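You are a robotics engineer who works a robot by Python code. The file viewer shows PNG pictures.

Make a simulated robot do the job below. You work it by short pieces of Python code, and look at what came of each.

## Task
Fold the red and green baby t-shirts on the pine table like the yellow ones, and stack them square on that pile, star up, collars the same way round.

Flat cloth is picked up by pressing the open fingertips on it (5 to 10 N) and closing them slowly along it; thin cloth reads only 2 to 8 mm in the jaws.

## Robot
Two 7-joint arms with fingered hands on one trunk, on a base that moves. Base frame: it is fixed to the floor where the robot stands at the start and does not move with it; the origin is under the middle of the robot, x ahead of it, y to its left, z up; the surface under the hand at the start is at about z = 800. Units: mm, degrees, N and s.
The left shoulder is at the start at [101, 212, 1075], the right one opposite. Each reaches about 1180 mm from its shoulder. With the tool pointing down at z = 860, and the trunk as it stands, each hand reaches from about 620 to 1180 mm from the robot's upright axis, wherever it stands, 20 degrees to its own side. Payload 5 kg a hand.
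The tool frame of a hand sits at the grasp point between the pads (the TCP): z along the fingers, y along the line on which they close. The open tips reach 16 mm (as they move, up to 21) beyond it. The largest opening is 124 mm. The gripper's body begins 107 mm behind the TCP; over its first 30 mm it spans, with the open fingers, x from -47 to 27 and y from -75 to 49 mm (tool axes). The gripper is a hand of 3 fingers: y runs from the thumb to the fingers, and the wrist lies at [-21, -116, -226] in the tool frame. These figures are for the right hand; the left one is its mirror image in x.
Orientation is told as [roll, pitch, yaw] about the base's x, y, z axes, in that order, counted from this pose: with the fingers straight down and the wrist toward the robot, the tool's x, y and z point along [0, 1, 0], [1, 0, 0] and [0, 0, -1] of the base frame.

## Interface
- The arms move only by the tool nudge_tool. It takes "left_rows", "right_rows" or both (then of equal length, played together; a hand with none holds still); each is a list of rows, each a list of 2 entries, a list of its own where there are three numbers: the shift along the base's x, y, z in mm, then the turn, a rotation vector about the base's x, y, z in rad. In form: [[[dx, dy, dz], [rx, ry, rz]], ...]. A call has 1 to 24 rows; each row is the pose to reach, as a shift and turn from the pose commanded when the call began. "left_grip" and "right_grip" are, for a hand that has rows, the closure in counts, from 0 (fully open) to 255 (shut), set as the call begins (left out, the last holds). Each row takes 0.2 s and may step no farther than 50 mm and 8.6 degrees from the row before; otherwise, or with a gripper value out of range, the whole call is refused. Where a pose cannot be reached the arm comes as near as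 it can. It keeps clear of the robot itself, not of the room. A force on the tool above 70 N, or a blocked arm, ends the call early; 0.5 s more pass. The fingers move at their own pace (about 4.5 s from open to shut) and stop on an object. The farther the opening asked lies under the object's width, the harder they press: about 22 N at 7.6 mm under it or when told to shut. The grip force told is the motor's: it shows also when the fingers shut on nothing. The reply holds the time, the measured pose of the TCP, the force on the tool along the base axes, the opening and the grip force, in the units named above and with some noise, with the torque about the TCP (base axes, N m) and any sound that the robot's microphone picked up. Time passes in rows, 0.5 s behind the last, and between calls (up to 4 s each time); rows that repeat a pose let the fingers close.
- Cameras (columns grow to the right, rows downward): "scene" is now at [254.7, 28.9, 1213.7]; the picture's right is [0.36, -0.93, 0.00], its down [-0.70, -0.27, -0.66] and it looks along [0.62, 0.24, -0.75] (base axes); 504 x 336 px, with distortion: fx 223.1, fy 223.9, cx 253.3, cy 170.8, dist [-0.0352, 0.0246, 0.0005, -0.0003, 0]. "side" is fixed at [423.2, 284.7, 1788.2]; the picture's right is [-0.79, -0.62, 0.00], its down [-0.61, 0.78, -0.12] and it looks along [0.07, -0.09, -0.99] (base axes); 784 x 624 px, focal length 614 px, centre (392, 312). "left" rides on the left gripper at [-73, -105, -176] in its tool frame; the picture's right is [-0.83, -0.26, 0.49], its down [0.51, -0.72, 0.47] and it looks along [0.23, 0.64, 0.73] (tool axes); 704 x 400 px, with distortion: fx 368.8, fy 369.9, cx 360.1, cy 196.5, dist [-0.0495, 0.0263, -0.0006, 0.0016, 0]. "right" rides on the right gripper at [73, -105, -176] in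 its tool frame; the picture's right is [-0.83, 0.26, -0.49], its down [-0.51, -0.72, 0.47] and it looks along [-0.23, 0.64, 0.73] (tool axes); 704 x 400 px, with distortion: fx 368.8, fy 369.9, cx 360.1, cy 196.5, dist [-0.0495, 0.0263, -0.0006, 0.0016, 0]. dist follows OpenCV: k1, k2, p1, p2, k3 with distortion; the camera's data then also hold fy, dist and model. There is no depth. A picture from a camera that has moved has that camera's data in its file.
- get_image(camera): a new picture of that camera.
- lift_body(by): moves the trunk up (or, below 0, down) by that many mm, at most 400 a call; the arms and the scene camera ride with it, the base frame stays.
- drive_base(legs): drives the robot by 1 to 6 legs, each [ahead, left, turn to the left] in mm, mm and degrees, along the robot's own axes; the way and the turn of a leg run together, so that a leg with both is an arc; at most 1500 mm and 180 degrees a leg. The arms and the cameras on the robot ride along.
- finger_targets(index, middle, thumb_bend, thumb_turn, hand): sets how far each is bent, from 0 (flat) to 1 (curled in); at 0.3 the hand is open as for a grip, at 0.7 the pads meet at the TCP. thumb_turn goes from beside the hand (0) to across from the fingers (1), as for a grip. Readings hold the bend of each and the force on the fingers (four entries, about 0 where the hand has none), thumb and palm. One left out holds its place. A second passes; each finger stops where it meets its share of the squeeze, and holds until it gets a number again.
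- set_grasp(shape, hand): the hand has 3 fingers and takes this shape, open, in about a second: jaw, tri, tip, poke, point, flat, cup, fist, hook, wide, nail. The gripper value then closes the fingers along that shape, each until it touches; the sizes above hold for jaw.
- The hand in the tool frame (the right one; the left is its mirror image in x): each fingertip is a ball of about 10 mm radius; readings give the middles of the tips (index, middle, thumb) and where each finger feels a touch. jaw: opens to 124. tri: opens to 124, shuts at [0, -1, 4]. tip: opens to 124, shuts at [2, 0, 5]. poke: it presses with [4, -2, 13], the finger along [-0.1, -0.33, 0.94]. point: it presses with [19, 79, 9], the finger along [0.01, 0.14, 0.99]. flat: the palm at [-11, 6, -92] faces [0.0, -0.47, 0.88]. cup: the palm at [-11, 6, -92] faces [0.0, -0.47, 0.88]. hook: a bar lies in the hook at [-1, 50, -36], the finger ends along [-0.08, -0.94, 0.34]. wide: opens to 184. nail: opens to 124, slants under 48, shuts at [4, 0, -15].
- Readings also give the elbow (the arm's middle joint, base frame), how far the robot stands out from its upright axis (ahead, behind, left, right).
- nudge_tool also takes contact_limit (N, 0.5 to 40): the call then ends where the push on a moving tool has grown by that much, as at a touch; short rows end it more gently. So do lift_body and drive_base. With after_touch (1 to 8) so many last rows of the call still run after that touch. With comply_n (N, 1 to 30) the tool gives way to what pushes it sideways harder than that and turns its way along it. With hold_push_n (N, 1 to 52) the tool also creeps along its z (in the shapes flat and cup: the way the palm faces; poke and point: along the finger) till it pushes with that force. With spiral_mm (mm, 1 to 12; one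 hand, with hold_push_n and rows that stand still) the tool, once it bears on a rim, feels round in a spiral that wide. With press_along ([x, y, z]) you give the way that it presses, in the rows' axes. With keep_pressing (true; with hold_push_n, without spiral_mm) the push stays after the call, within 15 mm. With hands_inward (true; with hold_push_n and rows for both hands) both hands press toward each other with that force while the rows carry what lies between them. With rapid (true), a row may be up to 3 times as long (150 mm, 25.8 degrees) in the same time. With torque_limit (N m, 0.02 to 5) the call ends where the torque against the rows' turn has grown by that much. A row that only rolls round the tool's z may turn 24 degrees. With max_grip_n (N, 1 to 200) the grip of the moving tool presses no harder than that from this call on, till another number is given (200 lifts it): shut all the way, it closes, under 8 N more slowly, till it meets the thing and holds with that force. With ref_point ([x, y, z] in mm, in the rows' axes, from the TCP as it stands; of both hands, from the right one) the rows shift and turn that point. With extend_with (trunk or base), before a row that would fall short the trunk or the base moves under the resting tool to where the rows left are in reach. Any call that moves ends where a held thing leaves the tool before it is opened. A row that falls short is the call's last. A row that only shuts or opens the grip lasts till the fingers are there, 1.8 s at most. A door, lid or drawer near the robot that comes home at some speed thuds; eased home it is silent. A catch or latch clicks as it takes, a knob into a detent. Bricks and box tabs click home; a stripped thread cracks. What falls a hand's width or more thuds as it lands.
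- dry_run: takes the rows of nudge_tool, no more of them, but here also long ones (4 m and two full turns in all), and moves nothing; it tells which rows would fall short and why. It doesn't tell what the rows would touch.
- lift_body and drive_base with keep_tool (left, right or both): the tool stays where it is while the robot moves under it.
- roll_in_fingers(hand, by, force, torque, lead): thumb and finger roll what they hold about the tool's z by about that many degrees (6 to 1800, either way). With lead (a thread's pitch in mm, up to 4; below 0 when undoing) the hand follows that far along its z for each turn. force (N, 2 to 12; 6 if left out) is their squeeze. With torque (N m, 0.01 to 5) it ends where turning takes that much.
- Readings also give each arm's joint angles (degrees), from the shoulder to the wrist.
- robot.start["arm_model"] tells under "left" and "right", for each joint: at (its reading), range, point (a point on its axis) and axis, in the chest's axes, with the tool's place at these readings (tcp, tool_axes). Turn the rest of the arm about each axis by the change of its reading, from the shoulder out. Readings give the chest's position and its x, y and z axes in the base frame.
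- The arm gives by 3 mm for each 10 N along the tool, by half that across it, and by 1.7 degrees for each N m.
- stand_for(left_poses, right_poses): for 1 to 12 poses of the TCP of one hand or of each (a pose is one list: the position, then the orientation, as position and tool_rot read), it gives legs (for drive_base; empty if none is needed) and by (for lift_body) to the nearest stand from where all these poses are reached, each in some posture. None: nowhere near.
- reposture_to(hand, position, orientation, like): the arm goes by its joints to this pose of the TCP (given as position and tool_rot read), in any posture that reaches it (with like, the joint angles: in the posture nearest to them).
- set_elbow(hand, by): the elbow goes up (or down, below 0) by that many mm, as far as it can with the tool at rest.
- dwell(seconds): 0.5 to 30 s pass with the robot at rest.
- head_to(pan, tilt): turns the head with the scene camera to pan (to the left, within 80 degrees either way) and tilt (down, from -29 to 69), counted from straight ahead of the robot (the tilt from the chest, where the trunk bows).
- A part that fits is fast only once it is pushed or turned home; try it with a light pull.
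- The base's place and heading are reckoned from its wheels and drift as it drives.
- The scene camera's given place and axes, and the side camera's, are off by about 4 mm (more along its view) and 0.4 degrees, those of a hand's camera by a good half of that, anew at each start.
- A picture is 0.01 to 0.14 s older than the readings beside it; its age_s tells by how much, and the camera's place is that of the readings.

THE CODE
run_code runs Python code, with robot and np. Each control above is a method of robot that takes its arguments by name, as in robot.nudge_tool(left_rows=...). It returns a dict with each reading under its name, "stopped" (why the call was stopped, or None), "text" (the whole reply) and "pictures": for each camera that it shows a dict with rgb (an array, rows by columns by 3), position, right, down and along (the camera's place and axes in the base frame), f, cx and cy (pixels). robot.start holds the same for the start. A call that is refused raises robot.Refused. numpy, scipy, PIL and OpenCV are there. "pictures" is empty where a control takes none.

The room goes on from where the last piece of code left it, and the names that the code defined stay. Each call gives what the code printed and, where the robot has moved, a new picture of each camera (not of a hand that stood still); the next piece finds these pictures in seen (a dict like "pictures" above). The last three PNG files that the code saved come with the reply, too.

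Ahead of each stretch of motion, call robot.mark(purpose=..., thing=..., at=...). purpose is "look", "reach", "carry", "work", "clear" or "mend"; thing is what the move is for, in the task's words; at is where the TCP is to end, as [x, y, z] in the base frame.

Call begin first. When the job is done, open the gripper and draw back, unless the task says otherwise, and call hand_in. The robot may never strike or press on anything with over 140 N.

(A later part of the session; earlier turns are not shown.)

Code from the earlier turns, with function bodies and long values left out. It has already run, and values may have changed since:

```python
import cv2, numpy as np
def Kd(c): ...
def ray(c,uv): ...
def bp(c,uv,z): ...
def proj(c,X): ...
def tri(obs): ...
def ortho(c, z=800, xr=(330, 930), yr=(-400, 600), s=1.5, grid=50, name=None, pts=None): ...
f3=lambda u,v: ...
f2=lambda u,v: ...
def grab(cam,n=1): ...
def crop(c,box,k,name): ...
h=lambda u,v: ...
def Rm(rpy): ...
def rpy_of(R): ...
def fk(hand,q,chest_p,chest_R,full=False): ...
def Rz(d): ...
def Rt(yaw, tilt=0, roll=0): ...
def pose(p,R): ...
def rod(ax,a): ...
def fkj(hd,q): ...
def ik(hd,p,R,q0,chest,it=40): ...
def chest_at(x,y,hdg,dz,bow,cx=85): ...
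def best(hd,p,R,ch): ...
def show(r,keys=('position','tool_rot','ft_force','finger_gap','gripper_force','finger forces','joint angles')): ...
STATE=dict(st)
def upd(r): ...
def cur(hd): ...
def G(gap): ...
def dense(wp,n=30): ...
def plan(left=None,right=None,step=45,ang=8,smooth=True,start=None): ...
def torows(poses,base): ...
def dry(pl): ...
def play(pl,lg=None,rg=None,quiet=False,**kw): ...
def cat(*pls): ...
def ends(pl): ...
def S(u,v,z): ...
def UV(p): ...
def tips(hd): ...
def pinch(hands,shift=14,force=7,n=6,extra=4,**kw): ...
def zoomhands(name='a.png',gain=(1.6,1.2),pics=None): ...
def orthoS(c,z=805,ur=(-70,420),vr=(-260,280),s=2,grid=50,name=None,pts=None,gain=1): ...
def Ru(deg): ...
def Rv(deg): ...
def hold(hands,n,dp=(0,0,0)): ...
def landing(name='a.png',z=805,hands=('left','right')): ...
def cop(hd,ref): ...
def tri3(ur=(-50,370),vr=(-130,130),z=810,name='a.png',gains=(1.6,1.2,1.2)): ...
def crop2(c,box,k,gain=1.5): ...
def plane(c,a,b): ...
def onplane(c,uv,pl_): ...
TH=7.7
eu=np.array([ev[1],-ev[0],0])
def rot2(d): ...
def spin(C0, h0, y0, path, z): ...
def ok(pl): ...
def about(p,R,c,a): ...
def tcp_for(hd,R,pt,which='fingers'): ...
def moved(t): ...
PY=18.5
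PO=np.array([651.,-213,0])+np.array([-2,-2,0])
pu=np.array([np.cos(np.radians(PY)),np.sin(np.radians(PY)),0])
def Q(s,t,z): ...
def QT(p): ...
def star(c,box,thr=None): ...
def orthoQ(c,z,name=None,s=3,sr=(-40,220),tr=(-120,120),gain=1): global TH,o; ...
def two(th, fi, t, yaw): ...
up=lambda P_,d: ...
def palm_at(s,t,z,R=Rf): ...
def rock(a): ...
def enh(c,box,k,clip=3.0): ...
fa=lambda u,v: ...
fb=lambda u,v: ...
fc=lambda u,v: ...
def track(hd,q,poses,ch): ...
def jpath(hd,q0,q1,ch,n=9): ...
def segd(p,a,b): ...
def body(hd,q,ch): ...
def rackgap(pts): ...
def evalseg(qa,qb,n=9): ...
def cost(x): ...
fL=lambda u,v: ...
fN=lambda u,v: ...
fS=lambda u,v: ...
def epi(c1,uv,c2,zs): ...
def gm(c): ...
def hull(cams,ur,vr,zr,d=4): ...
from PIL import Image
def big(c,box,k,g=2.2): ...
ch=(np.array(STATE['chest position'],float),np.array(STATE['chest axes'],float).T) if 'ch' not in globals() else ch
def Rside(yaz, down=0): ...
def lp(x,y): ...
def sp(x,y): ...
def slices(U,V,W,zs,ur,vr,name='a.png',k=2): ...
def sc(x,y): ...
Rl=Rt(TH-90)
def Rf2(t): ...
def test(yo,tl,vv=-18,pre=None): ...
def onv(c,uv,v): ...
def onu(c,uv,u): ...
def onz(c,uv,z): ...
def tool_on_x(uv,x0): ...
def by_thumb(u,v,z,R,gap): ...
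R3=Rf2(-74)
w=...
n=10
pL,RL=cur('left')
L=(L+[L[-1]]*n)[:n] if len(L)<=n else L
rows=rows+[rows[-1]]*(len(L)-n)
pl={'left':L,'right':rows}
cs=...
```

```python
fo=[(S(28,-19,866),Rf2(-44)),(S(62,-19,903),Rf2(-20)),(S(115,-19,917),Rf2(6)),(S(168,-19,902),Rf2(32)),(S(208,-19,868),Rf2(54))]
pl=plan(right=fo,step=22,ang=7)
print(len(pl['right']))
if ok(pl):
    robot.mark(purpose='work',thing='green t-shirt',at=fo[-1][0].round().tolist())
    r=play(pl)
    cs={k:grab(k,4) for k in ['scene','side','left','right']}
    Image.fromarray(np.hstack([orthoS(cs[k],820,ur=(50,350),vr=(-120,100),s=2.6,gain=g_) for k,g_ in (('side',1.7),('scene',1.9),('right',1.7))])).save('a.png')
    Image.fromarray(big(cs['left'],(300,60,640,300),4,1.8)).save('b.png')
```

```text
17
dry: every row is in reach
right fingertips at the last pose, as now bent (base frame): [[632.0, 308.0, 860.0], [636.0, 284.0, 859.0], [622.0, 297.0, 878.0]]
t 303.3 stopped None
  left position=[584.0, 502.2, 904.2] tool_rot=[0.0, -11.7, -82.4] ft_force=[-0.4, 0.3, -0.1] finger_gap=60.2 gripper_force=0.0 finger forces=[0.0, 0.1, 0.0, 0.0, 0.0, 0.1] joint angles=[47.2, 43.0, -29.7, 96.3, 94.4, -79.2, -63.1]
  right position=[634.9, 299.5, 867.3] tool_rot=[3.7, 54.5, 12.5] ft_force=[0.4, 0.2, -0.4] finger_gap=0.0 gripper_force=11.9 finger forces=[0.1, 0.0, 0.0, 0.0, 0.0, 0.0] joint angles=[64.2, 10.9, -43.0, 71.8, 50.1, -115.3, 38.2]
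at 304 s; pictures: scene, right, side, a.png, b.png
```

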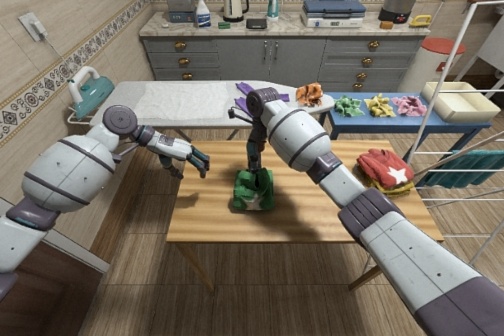

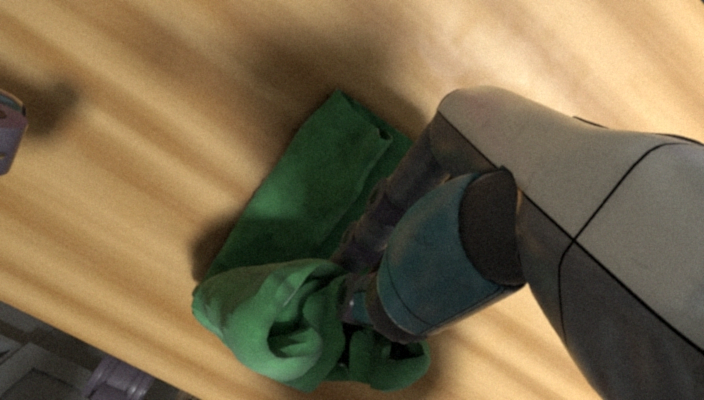

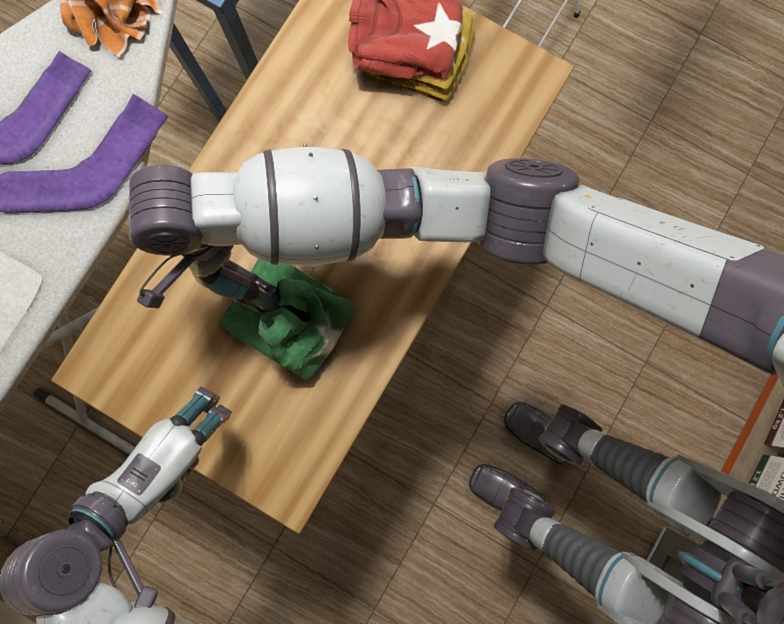

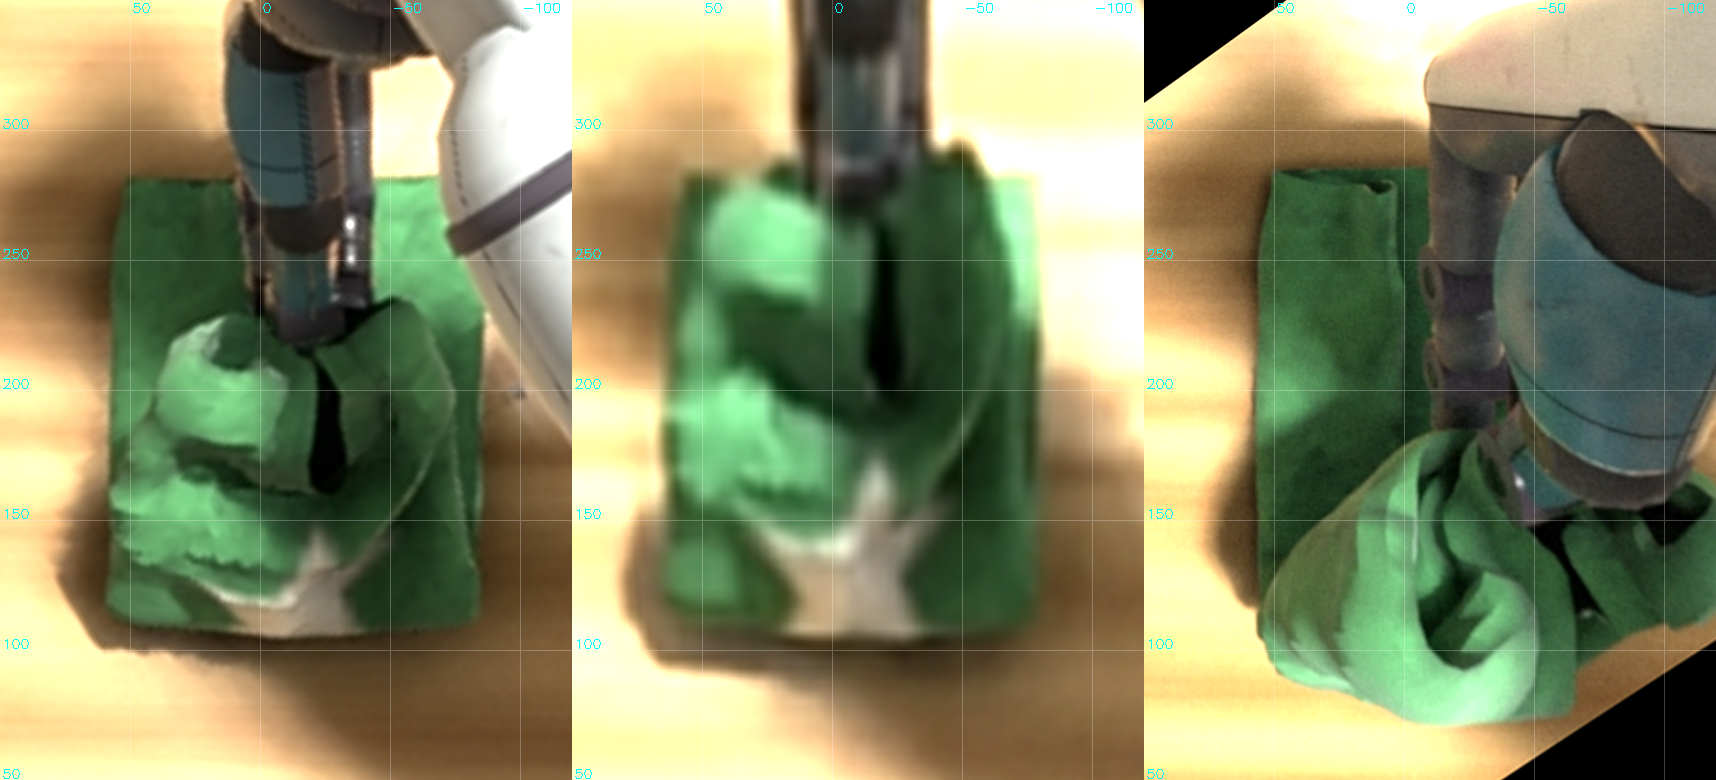

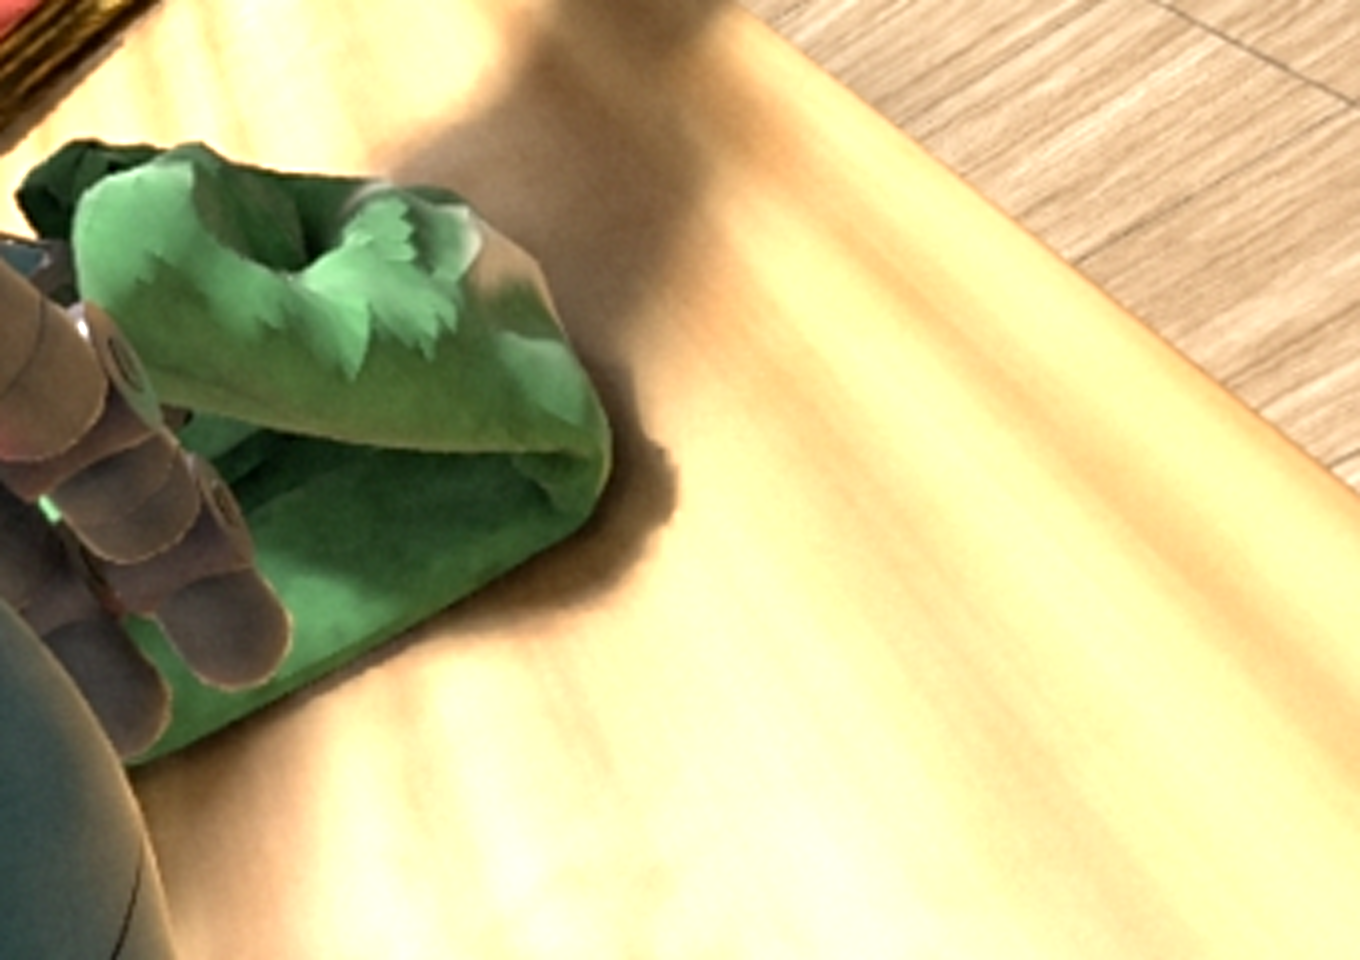

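```python
R4=Rf2(54)
pl=plan(right=[(S(218,-19,848),R4)],step=8)
if ok(pl):
    r=play(pl,quiet=True)
    p0=hold(['right'],5,(eu*6+[0,0,9]))
    wr=[(S(262,-19,858),R4),(S(295,-22,872),Rf2(50)),(S(310,-60,925),Rv(25)@Rt(TH+15))]
    pl=cat(p0,plan(right=wr,step=22,ang=8,start=ends(p0)))
    if ok(pl):
        robot.mark(purpose='clear',thing='green t-shirt',at=wr[-1][0].round().tolist())
        r=play(pl,rg=G(28))
        cs={k:grab(k,4) for k in ['scene','side','left','right']}
        Image.fromarray(np.hstack([orthoS(cs[k],830,ur=(50,350),vr=(-120,100),s=2.6,gain=g_) for k,g_ in (('side',1.7),('scene',1.9),('right',1.7))])).save('a.png')
        Image.fromarray(big(cs['left'],(300,60,640,300),4,1.8)).save('b.png')
```

```text
dry: every row is in reach
right fingertips at the last pose, as now bent (base frame): [[642.0, 310.0, 843.0], [646.0, 285.0, 842.0], [631.0, 298.0, 858.0]]
dry: every row is in reach
right fingertips at the last pose, as now bent (base frame): [[739.0, 282.0, 920.0], [748.0, 259.0, 917.0], [726.0, 267.0, 927.0]]
t 308.8 stopped None
  left position=[583.7, 502.3, 904.3] tool_rot=[0.0, -11.8, -82.3] ft_force=[-0.6, 0.5, 0.1] finger_gap=60.2 gripper_force=0.1 finger forces=[0.0, 0.0, 0.0, 0.0, 0.0, 0.0] joint angles=[47.2, 43.0, -29.7, 96.3, 94.4, -79.2, -63.1]
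  right position=[741.0, 272.6, 925.4] tool_rot=[6.7, 24.0, 23.7] ft_force=[0.5, -0.1, -0.1] finger_gap=29.1 gripper_force=0.1 finger forces=[0.0, 0.0, 0.0, 0.0, 0.0, 0.0] joint angles=[75.3, 26.1, -58.5, 82.9, 57.4, -86.6, 33.2]
at 309 s; pictures: scene, right, side, a.png, b.png
```

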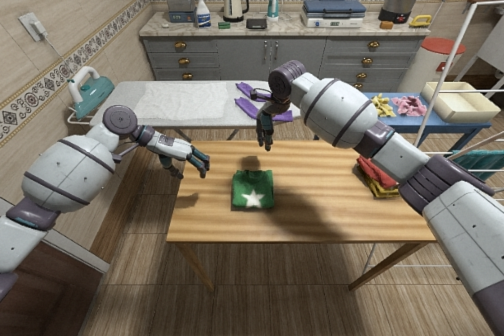

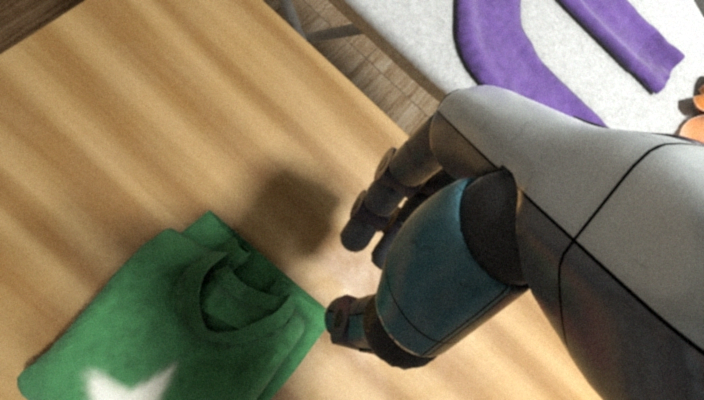

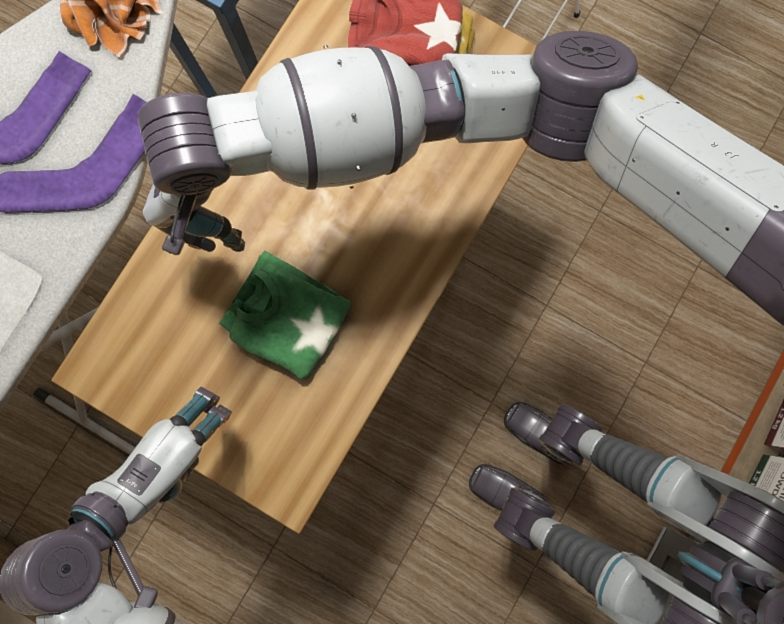

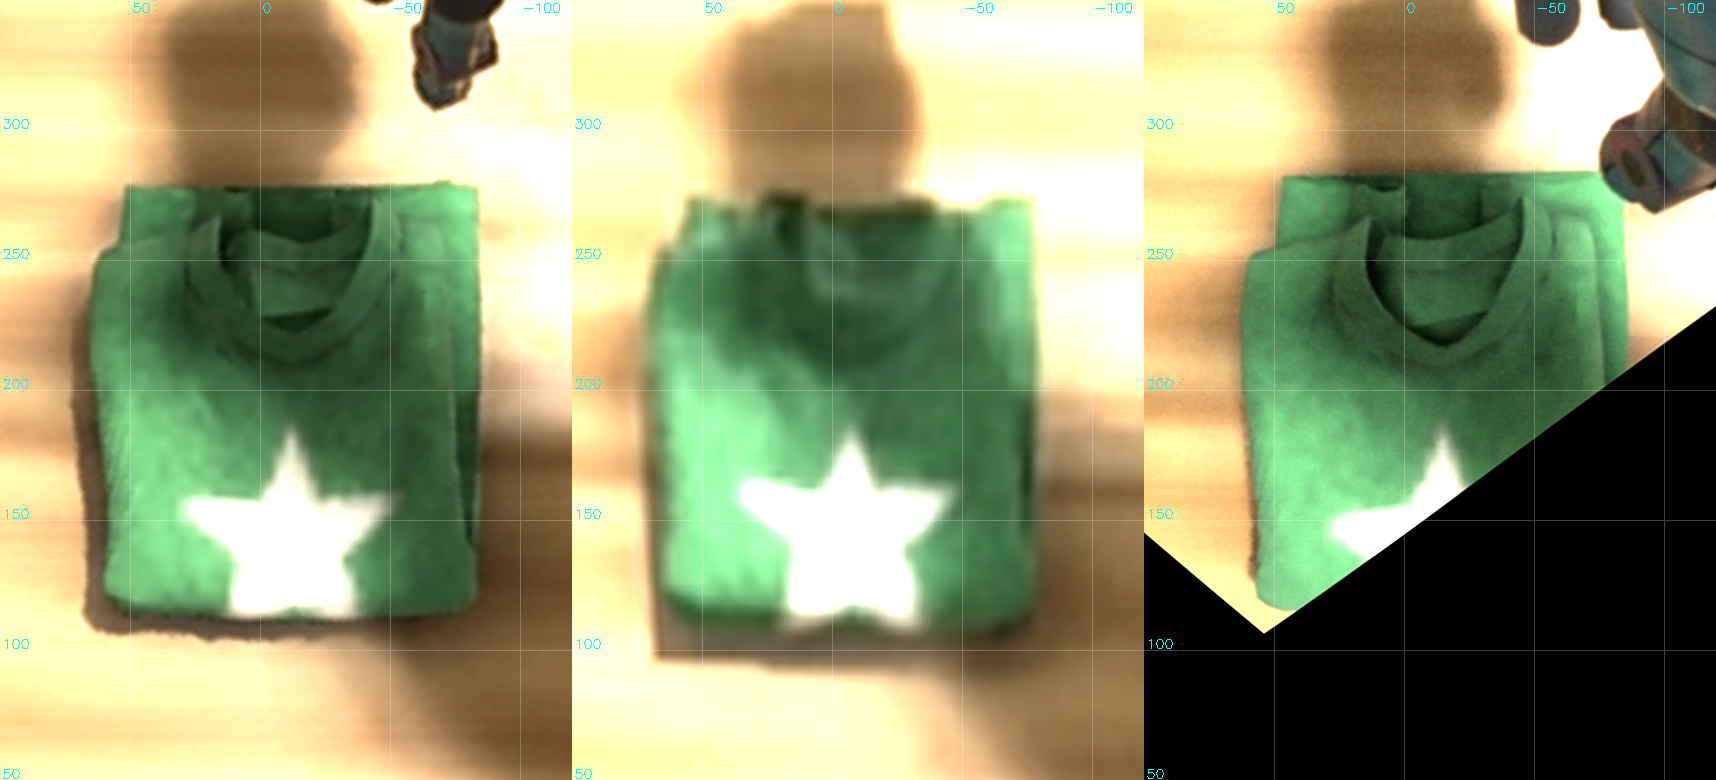

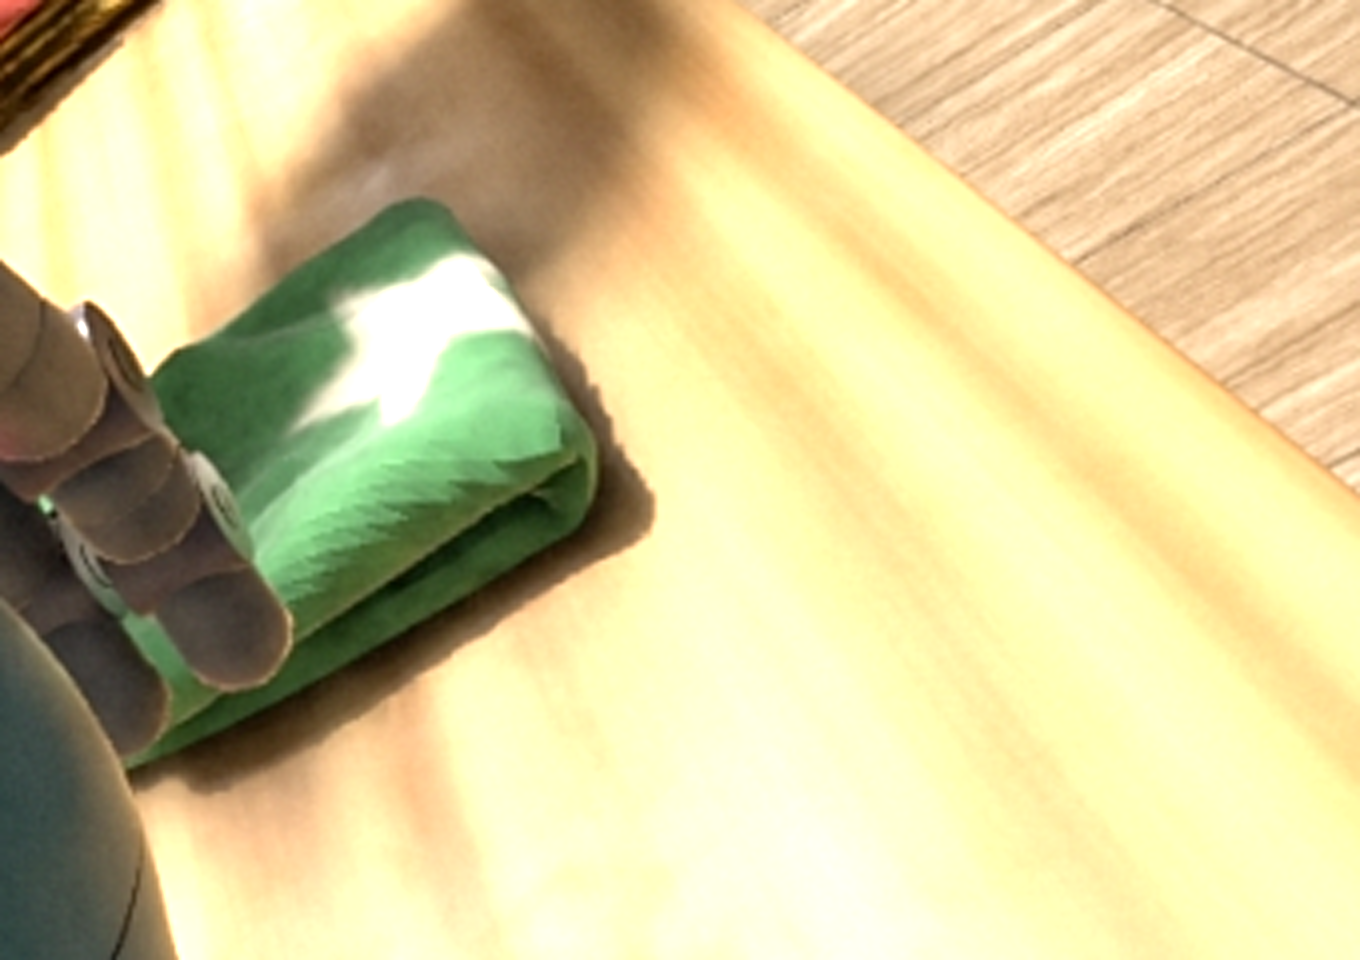

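```python
cs={k:grab(k,10) for k in ['scene','side','left']}
Image.fromarray(big(cs['left'],(240,10,380,115),10,1.8)).save('a.png')
Image.fromarray(big(cs['side'],(335,0,495,110),8,1.2)).save('b.png')
print(PO,PY,UV(Q(0,0,800)),UV(Q(172,0,800)))
```

```text
[ 649. -215.    0.] 18.5 [ 153.31492892 -530.98671558] [ 322.26833605 -498.75712947]
at 309 s; pictures: a.png, b.png
```

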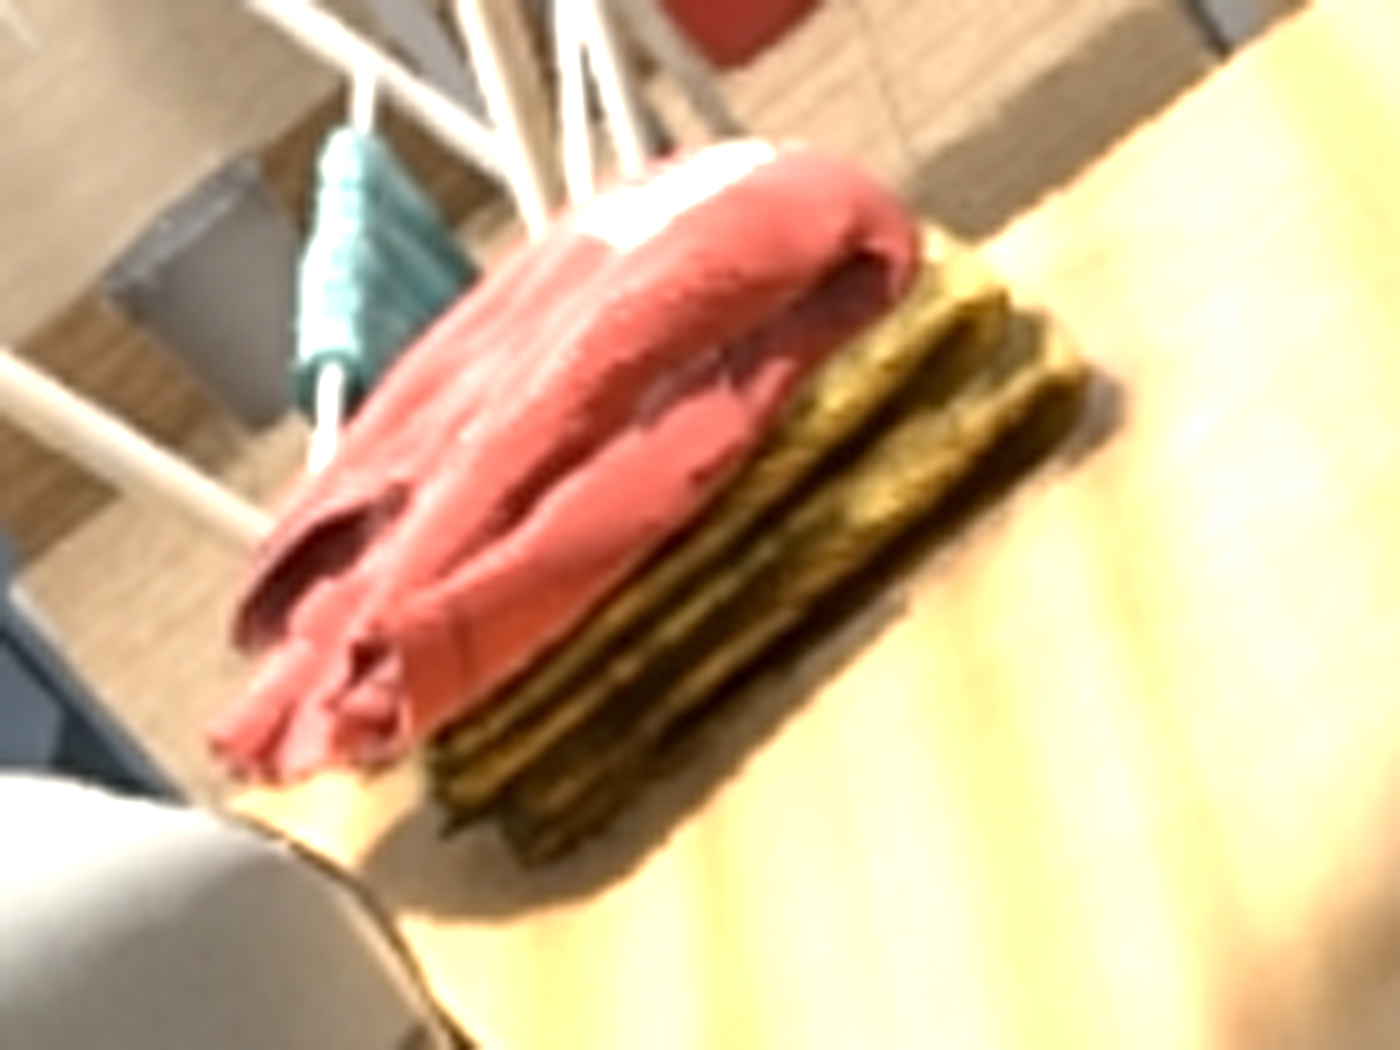

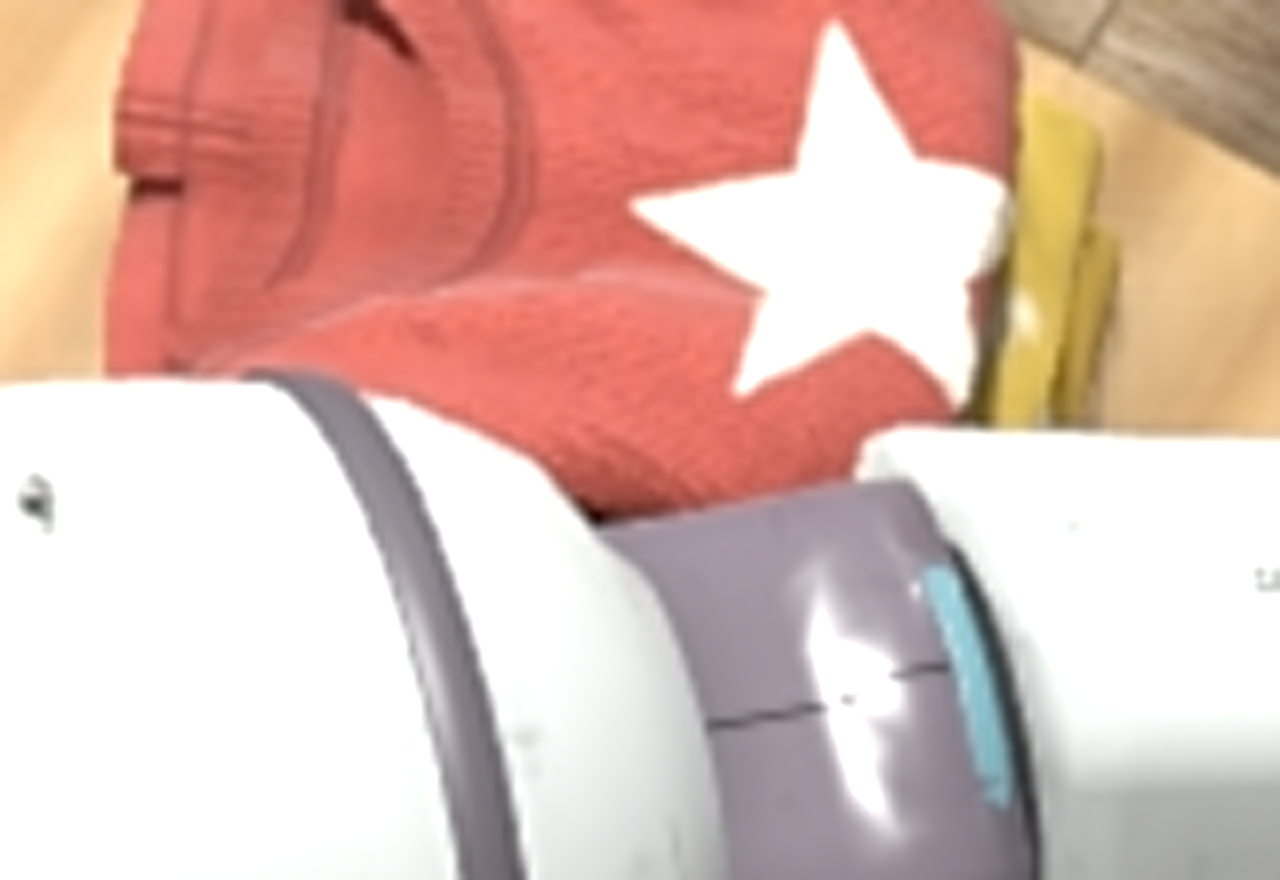

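```python
def sideQ(c,t,sr=(-40,240),zr=(780,940),k=5,gain=1.8):
    Sg,Zg=np.meshgrid(sr[1]-np.arange((sr[1]-sr[0])*k)/k,zr[1]-np.arange((zr[1]-zr[0])*k)/k)
    X=Q(0,t,0)+Sg[...,None]*pu+Zg[...,None]*np.array([0,0,1.])
    uv=np.nan_to_num(proj(c,X),nan=-100).astype(np.float32)
    im=np.clip(cv2.remap(c['rgb'],uv[...,0],uv[...,1],cv2.INTER_CUBIC)*float(gain),0,255).astype(np.uint8).copy()
    for s in range(sr[0],sr[1],20): x=int((sr[1]-s)*k); cv2.line(im,(x,0),(x,im.shape[0]),(255,255,255),1); cv2.putText(im,str(s),(x+2,12),0,.45,(0,0,255))
    for z in range(zr[0],zr[1],20): y=int((zr[1]-z)*k); cv2.line(im,(0,y),(im.shape[1],y),(255,255,255),1); cv2.putText(im,str(z),(2,y-2),0,.45,(0,0,255))
    return im
Image.fromarray(sideQ(cs['left'],70)).save('a.png')
print(QT(cs['left']['position']),cs['left']['position'][2])
```

```text
[120.56291488 850.38986562] 1054.9
at 309 s; pictures: a.png
```

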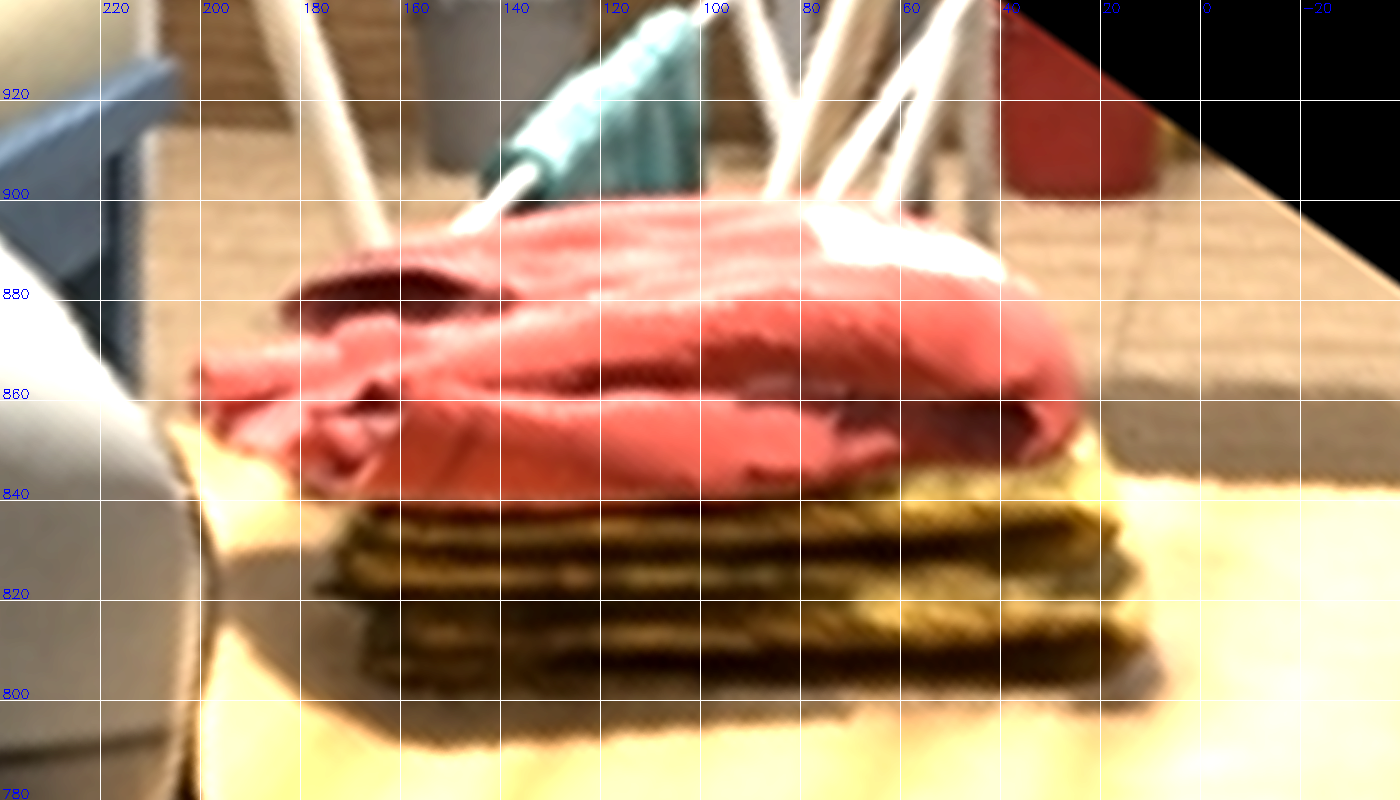

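```python
wr=[(S(220,-125,925),Rt(TH+20,0)),(S(80,-135,895),Rt(TH+20,-20))]
pl=plan(right=wr,step=42,ang=8)
if ok(pl):
    robot.mark(purpose='reach',thing='green t-shirt',at=S(10,-18,822).round().tolist())
    r=play(pl)
    cs={k:grab(k,12) for k in ['scene','side','left','right']}
    Image.fromarray(np.hstack([orthoQ(cs[k],865,s=3.2,gain=g_,sr=(-40,240),tr=(-120,120)) for k,g_ in (('side',1.2),('scene',1.4))])).save('a.png')
    Image.fromarray(big(cs['scene'],(340,135,430,210),14,1.3)).save('b.png')
    Image.fromarray(big(cs['side'],(335,0,495,110),8,1.2)).save('c.png')
```

```text
dry: every row is in reach
right fingertips at the last pose, as now bent (base frame): [[541.0, 186.0, 898.0], [552.0, 165.0, 898.0], [504.0, 157.0, 883.0]]
t 310.9 stopped None
  left position=[584.6, 502.8, 903.5] tool_rot=[-0.1, -11.8, -82.3] ft_force=[-0.2, 0.4, -0.2] finger_gap=60.2 gripper_force=0.0 finger forces=[0.0, 0.1, 0.0, 0.1, 0.0, 0.1] joint angles=[47.2, 43.0, -29.6, 96.3, 94.4, -79.2, -63.1]
  right position=[523.5, 168.3, 894.8] tool_rot=[0.2, -20.0, 27.9] ft_force=[0.8, -0.2, -0.5] finger_gap=29.1 gripper_force=0.2 finger forces=[0.1, 0.0, 0.1, 0.1, 0.0, 0.0] joint angles=[37.0, 58.5, -55.1, 136.2, 0.7, -55.2, 60.4]
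at 311 s; pictures: scene, right, side, a.png, b.png, c.png
```

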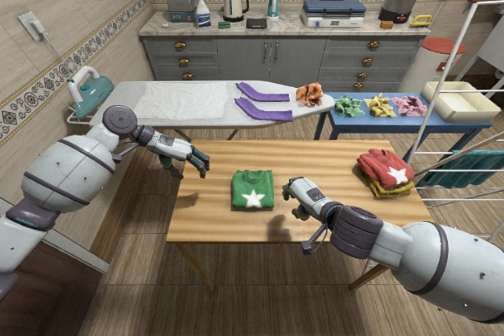

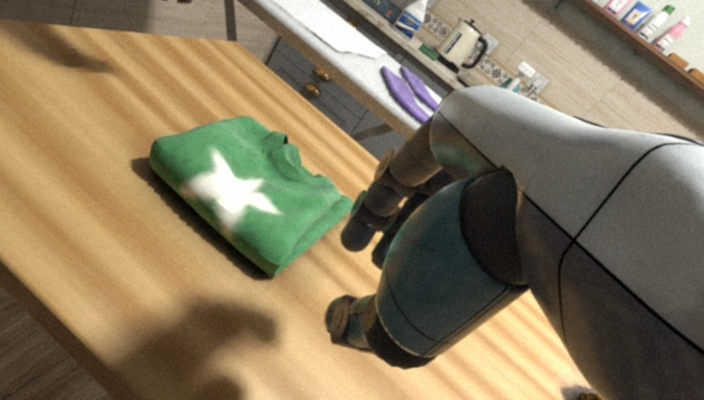

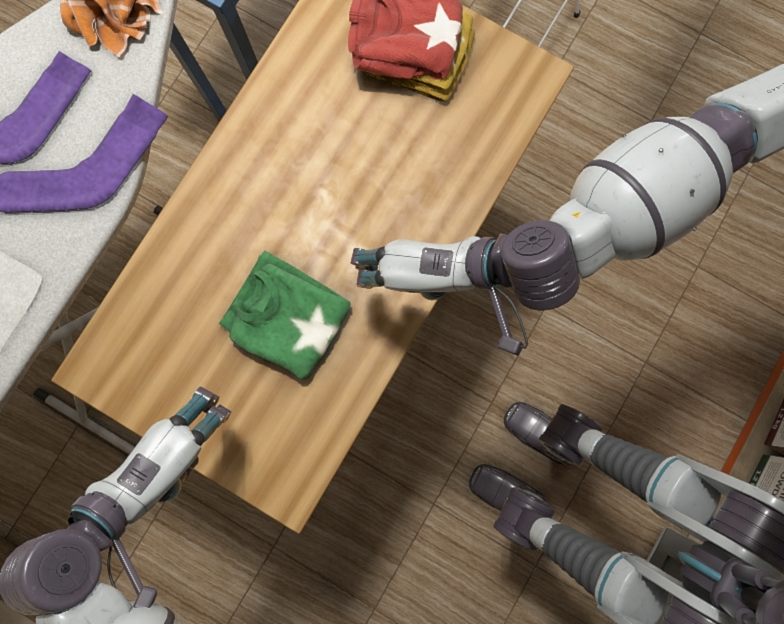

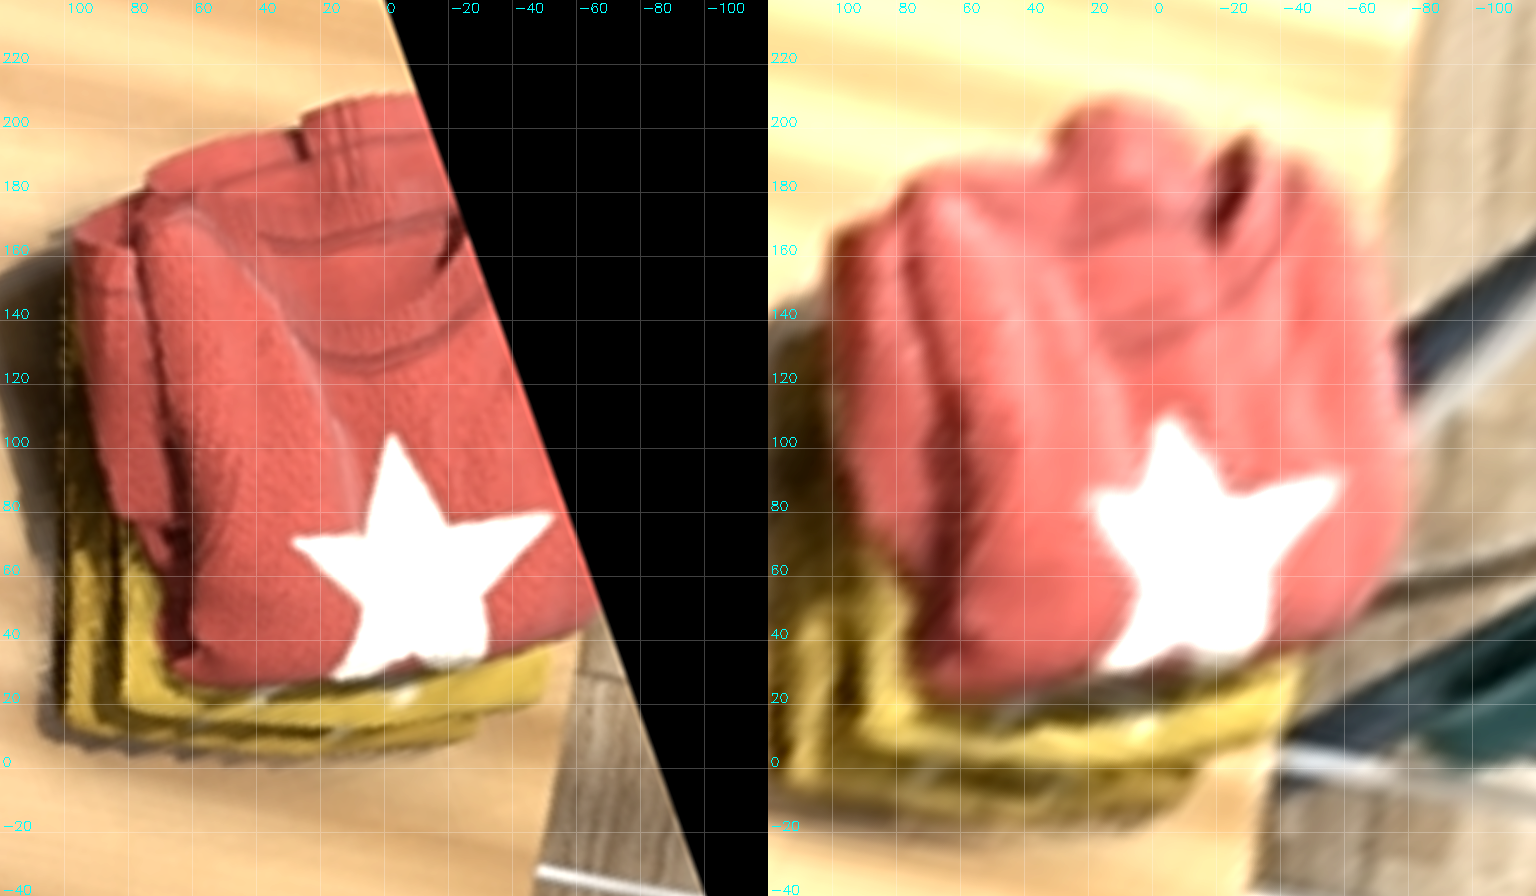

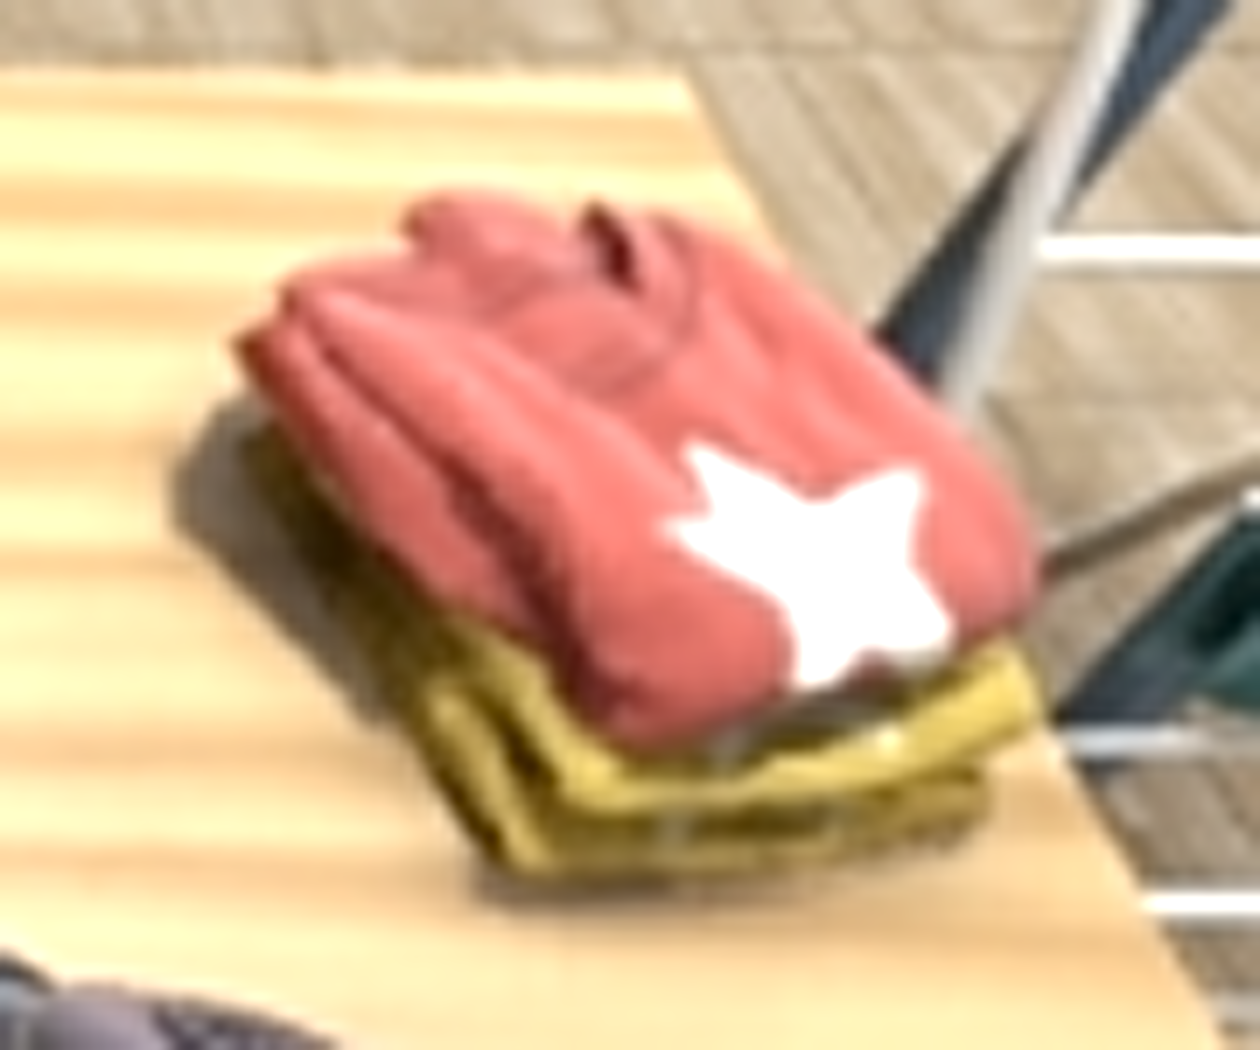

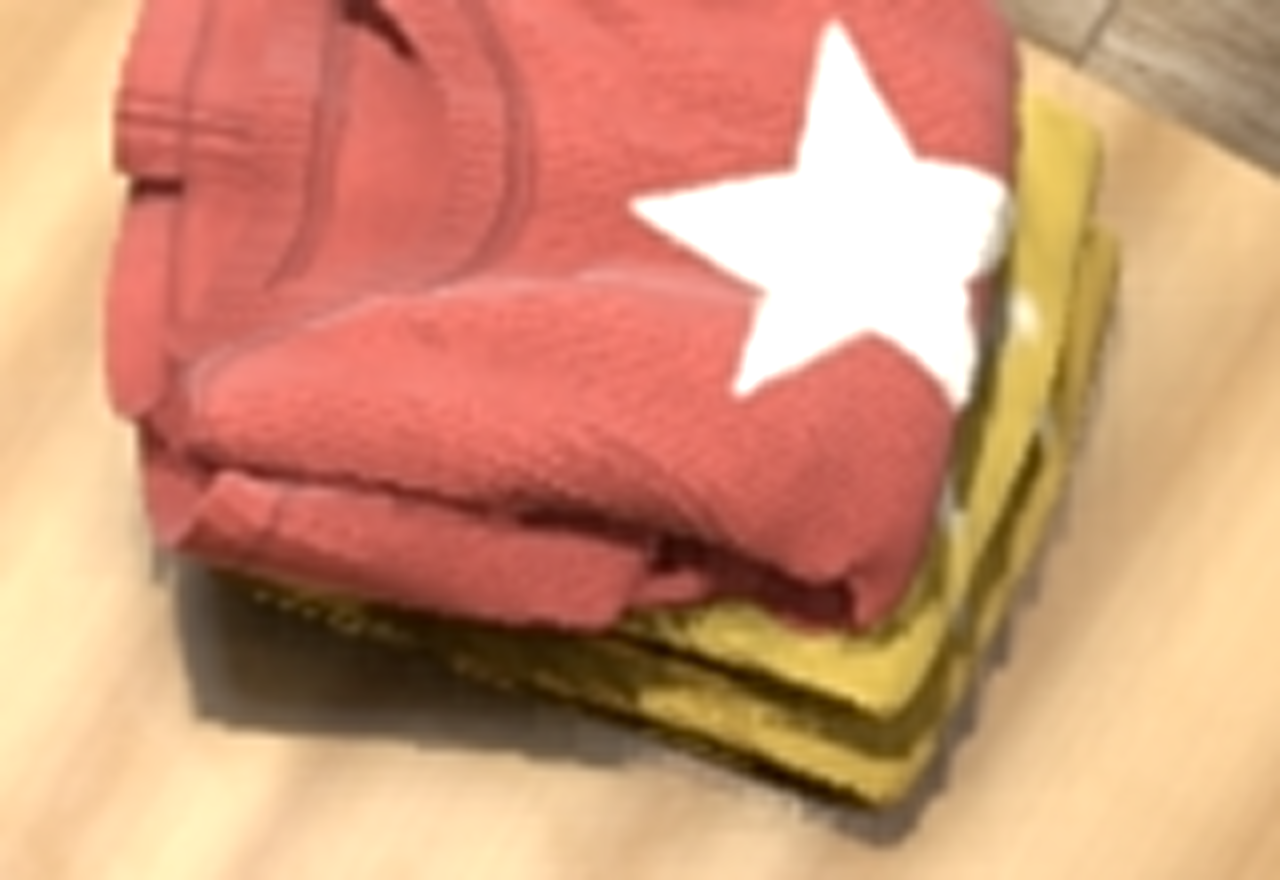

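```python
def by_thumbQ(s,t,z,R,gap): return (Q(s,t,z)-R@np.array([0,-(gap/2+10.3),3.4]),R)
Rp=Rt(PY+7,-27)
w=[(S(95,-330,930),Rt(PY+8,-24)),by_thumbQ(-12,-18,895,Rp,42),by_thumbQ(2,-22,878,Rp,42)]
pl=plan(right=w,step=42,ang=8)
q=np.array(STATE['right_joint angles'])
for p_,R_ in pl['right']:
    q,e,m,ps=ik('right',p_,R_,q,ch,4)
print(q.round(0),'elbow',ps[3].round(0),'wrist',ps[5].round(0),STATE['right_elbow'])
if ok(pl):
    robot.mark(purpose='mend',thing='red t-shirt',at=w[-1][0].round().tolist())
    r=play(pl,rg=G(42))
    print(QT(tips('right')).round(0),tips('right')[:,2].round(0),STATE['right_elbow'])
    cs2={k:grab(k,6) for k in ['side','left','right']}
    Image.fromarray(big(cs2['right'],(120,60,480,400),3,1.3)).save('a.png')
    Image.fromarray(sideQ(cs2['left'],-22)).save('b.png')
```

```text
[  36.   87.  -53.  102. -110.   -7.  172.] elbow [ 154. -449. 1288.] wrist [ 506. -330. 1045.] [217.9, -355.1, 1077.1]
dry: every row is in reach
right fingertips at the last pose, as now bent (base frame): [[700.0, -207.0, 902.0], [710.0, -229.0, 902.0], [663.0, -233.0, 881.0]]
t 316.3 stopped None
  left position=[583.9, 502.4, 904.2] tool_rot=[0.0, -11.7, -82.3] ft_force=[-0.5, 0.2, 0.1] finger_gap=60.2 gripper_force=0.0 finger forces=[0.0, 0.1, 0.0, 0.0, 0.1, 0.0] joint angles=[47.2, 43.0, -29.7, 96.3, 94.4, -79.2, -63.1]
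  right position=[682.0, -224.7, 894.5] tool_rot=[-0.3, -26.7, 25.7] ft_force=[0.3, -0.4, -0.5] finger_gap=41.7 gripper_force=0.0 finger forces=[0.0, 0.0, 0.1, 0.0, 0.1, 0.0] joint angles=[-0.5, 59.4, 9.6, 101.4, 86.4, -25.7, -30.8]
[[ 56.  60.   2.]
 [ -8. -32. -23.]] [903. 904. 877.] [70.8, -398.1, 1090.9]
at 316 s; pictures: scene, right, side, a.png, b.png
```

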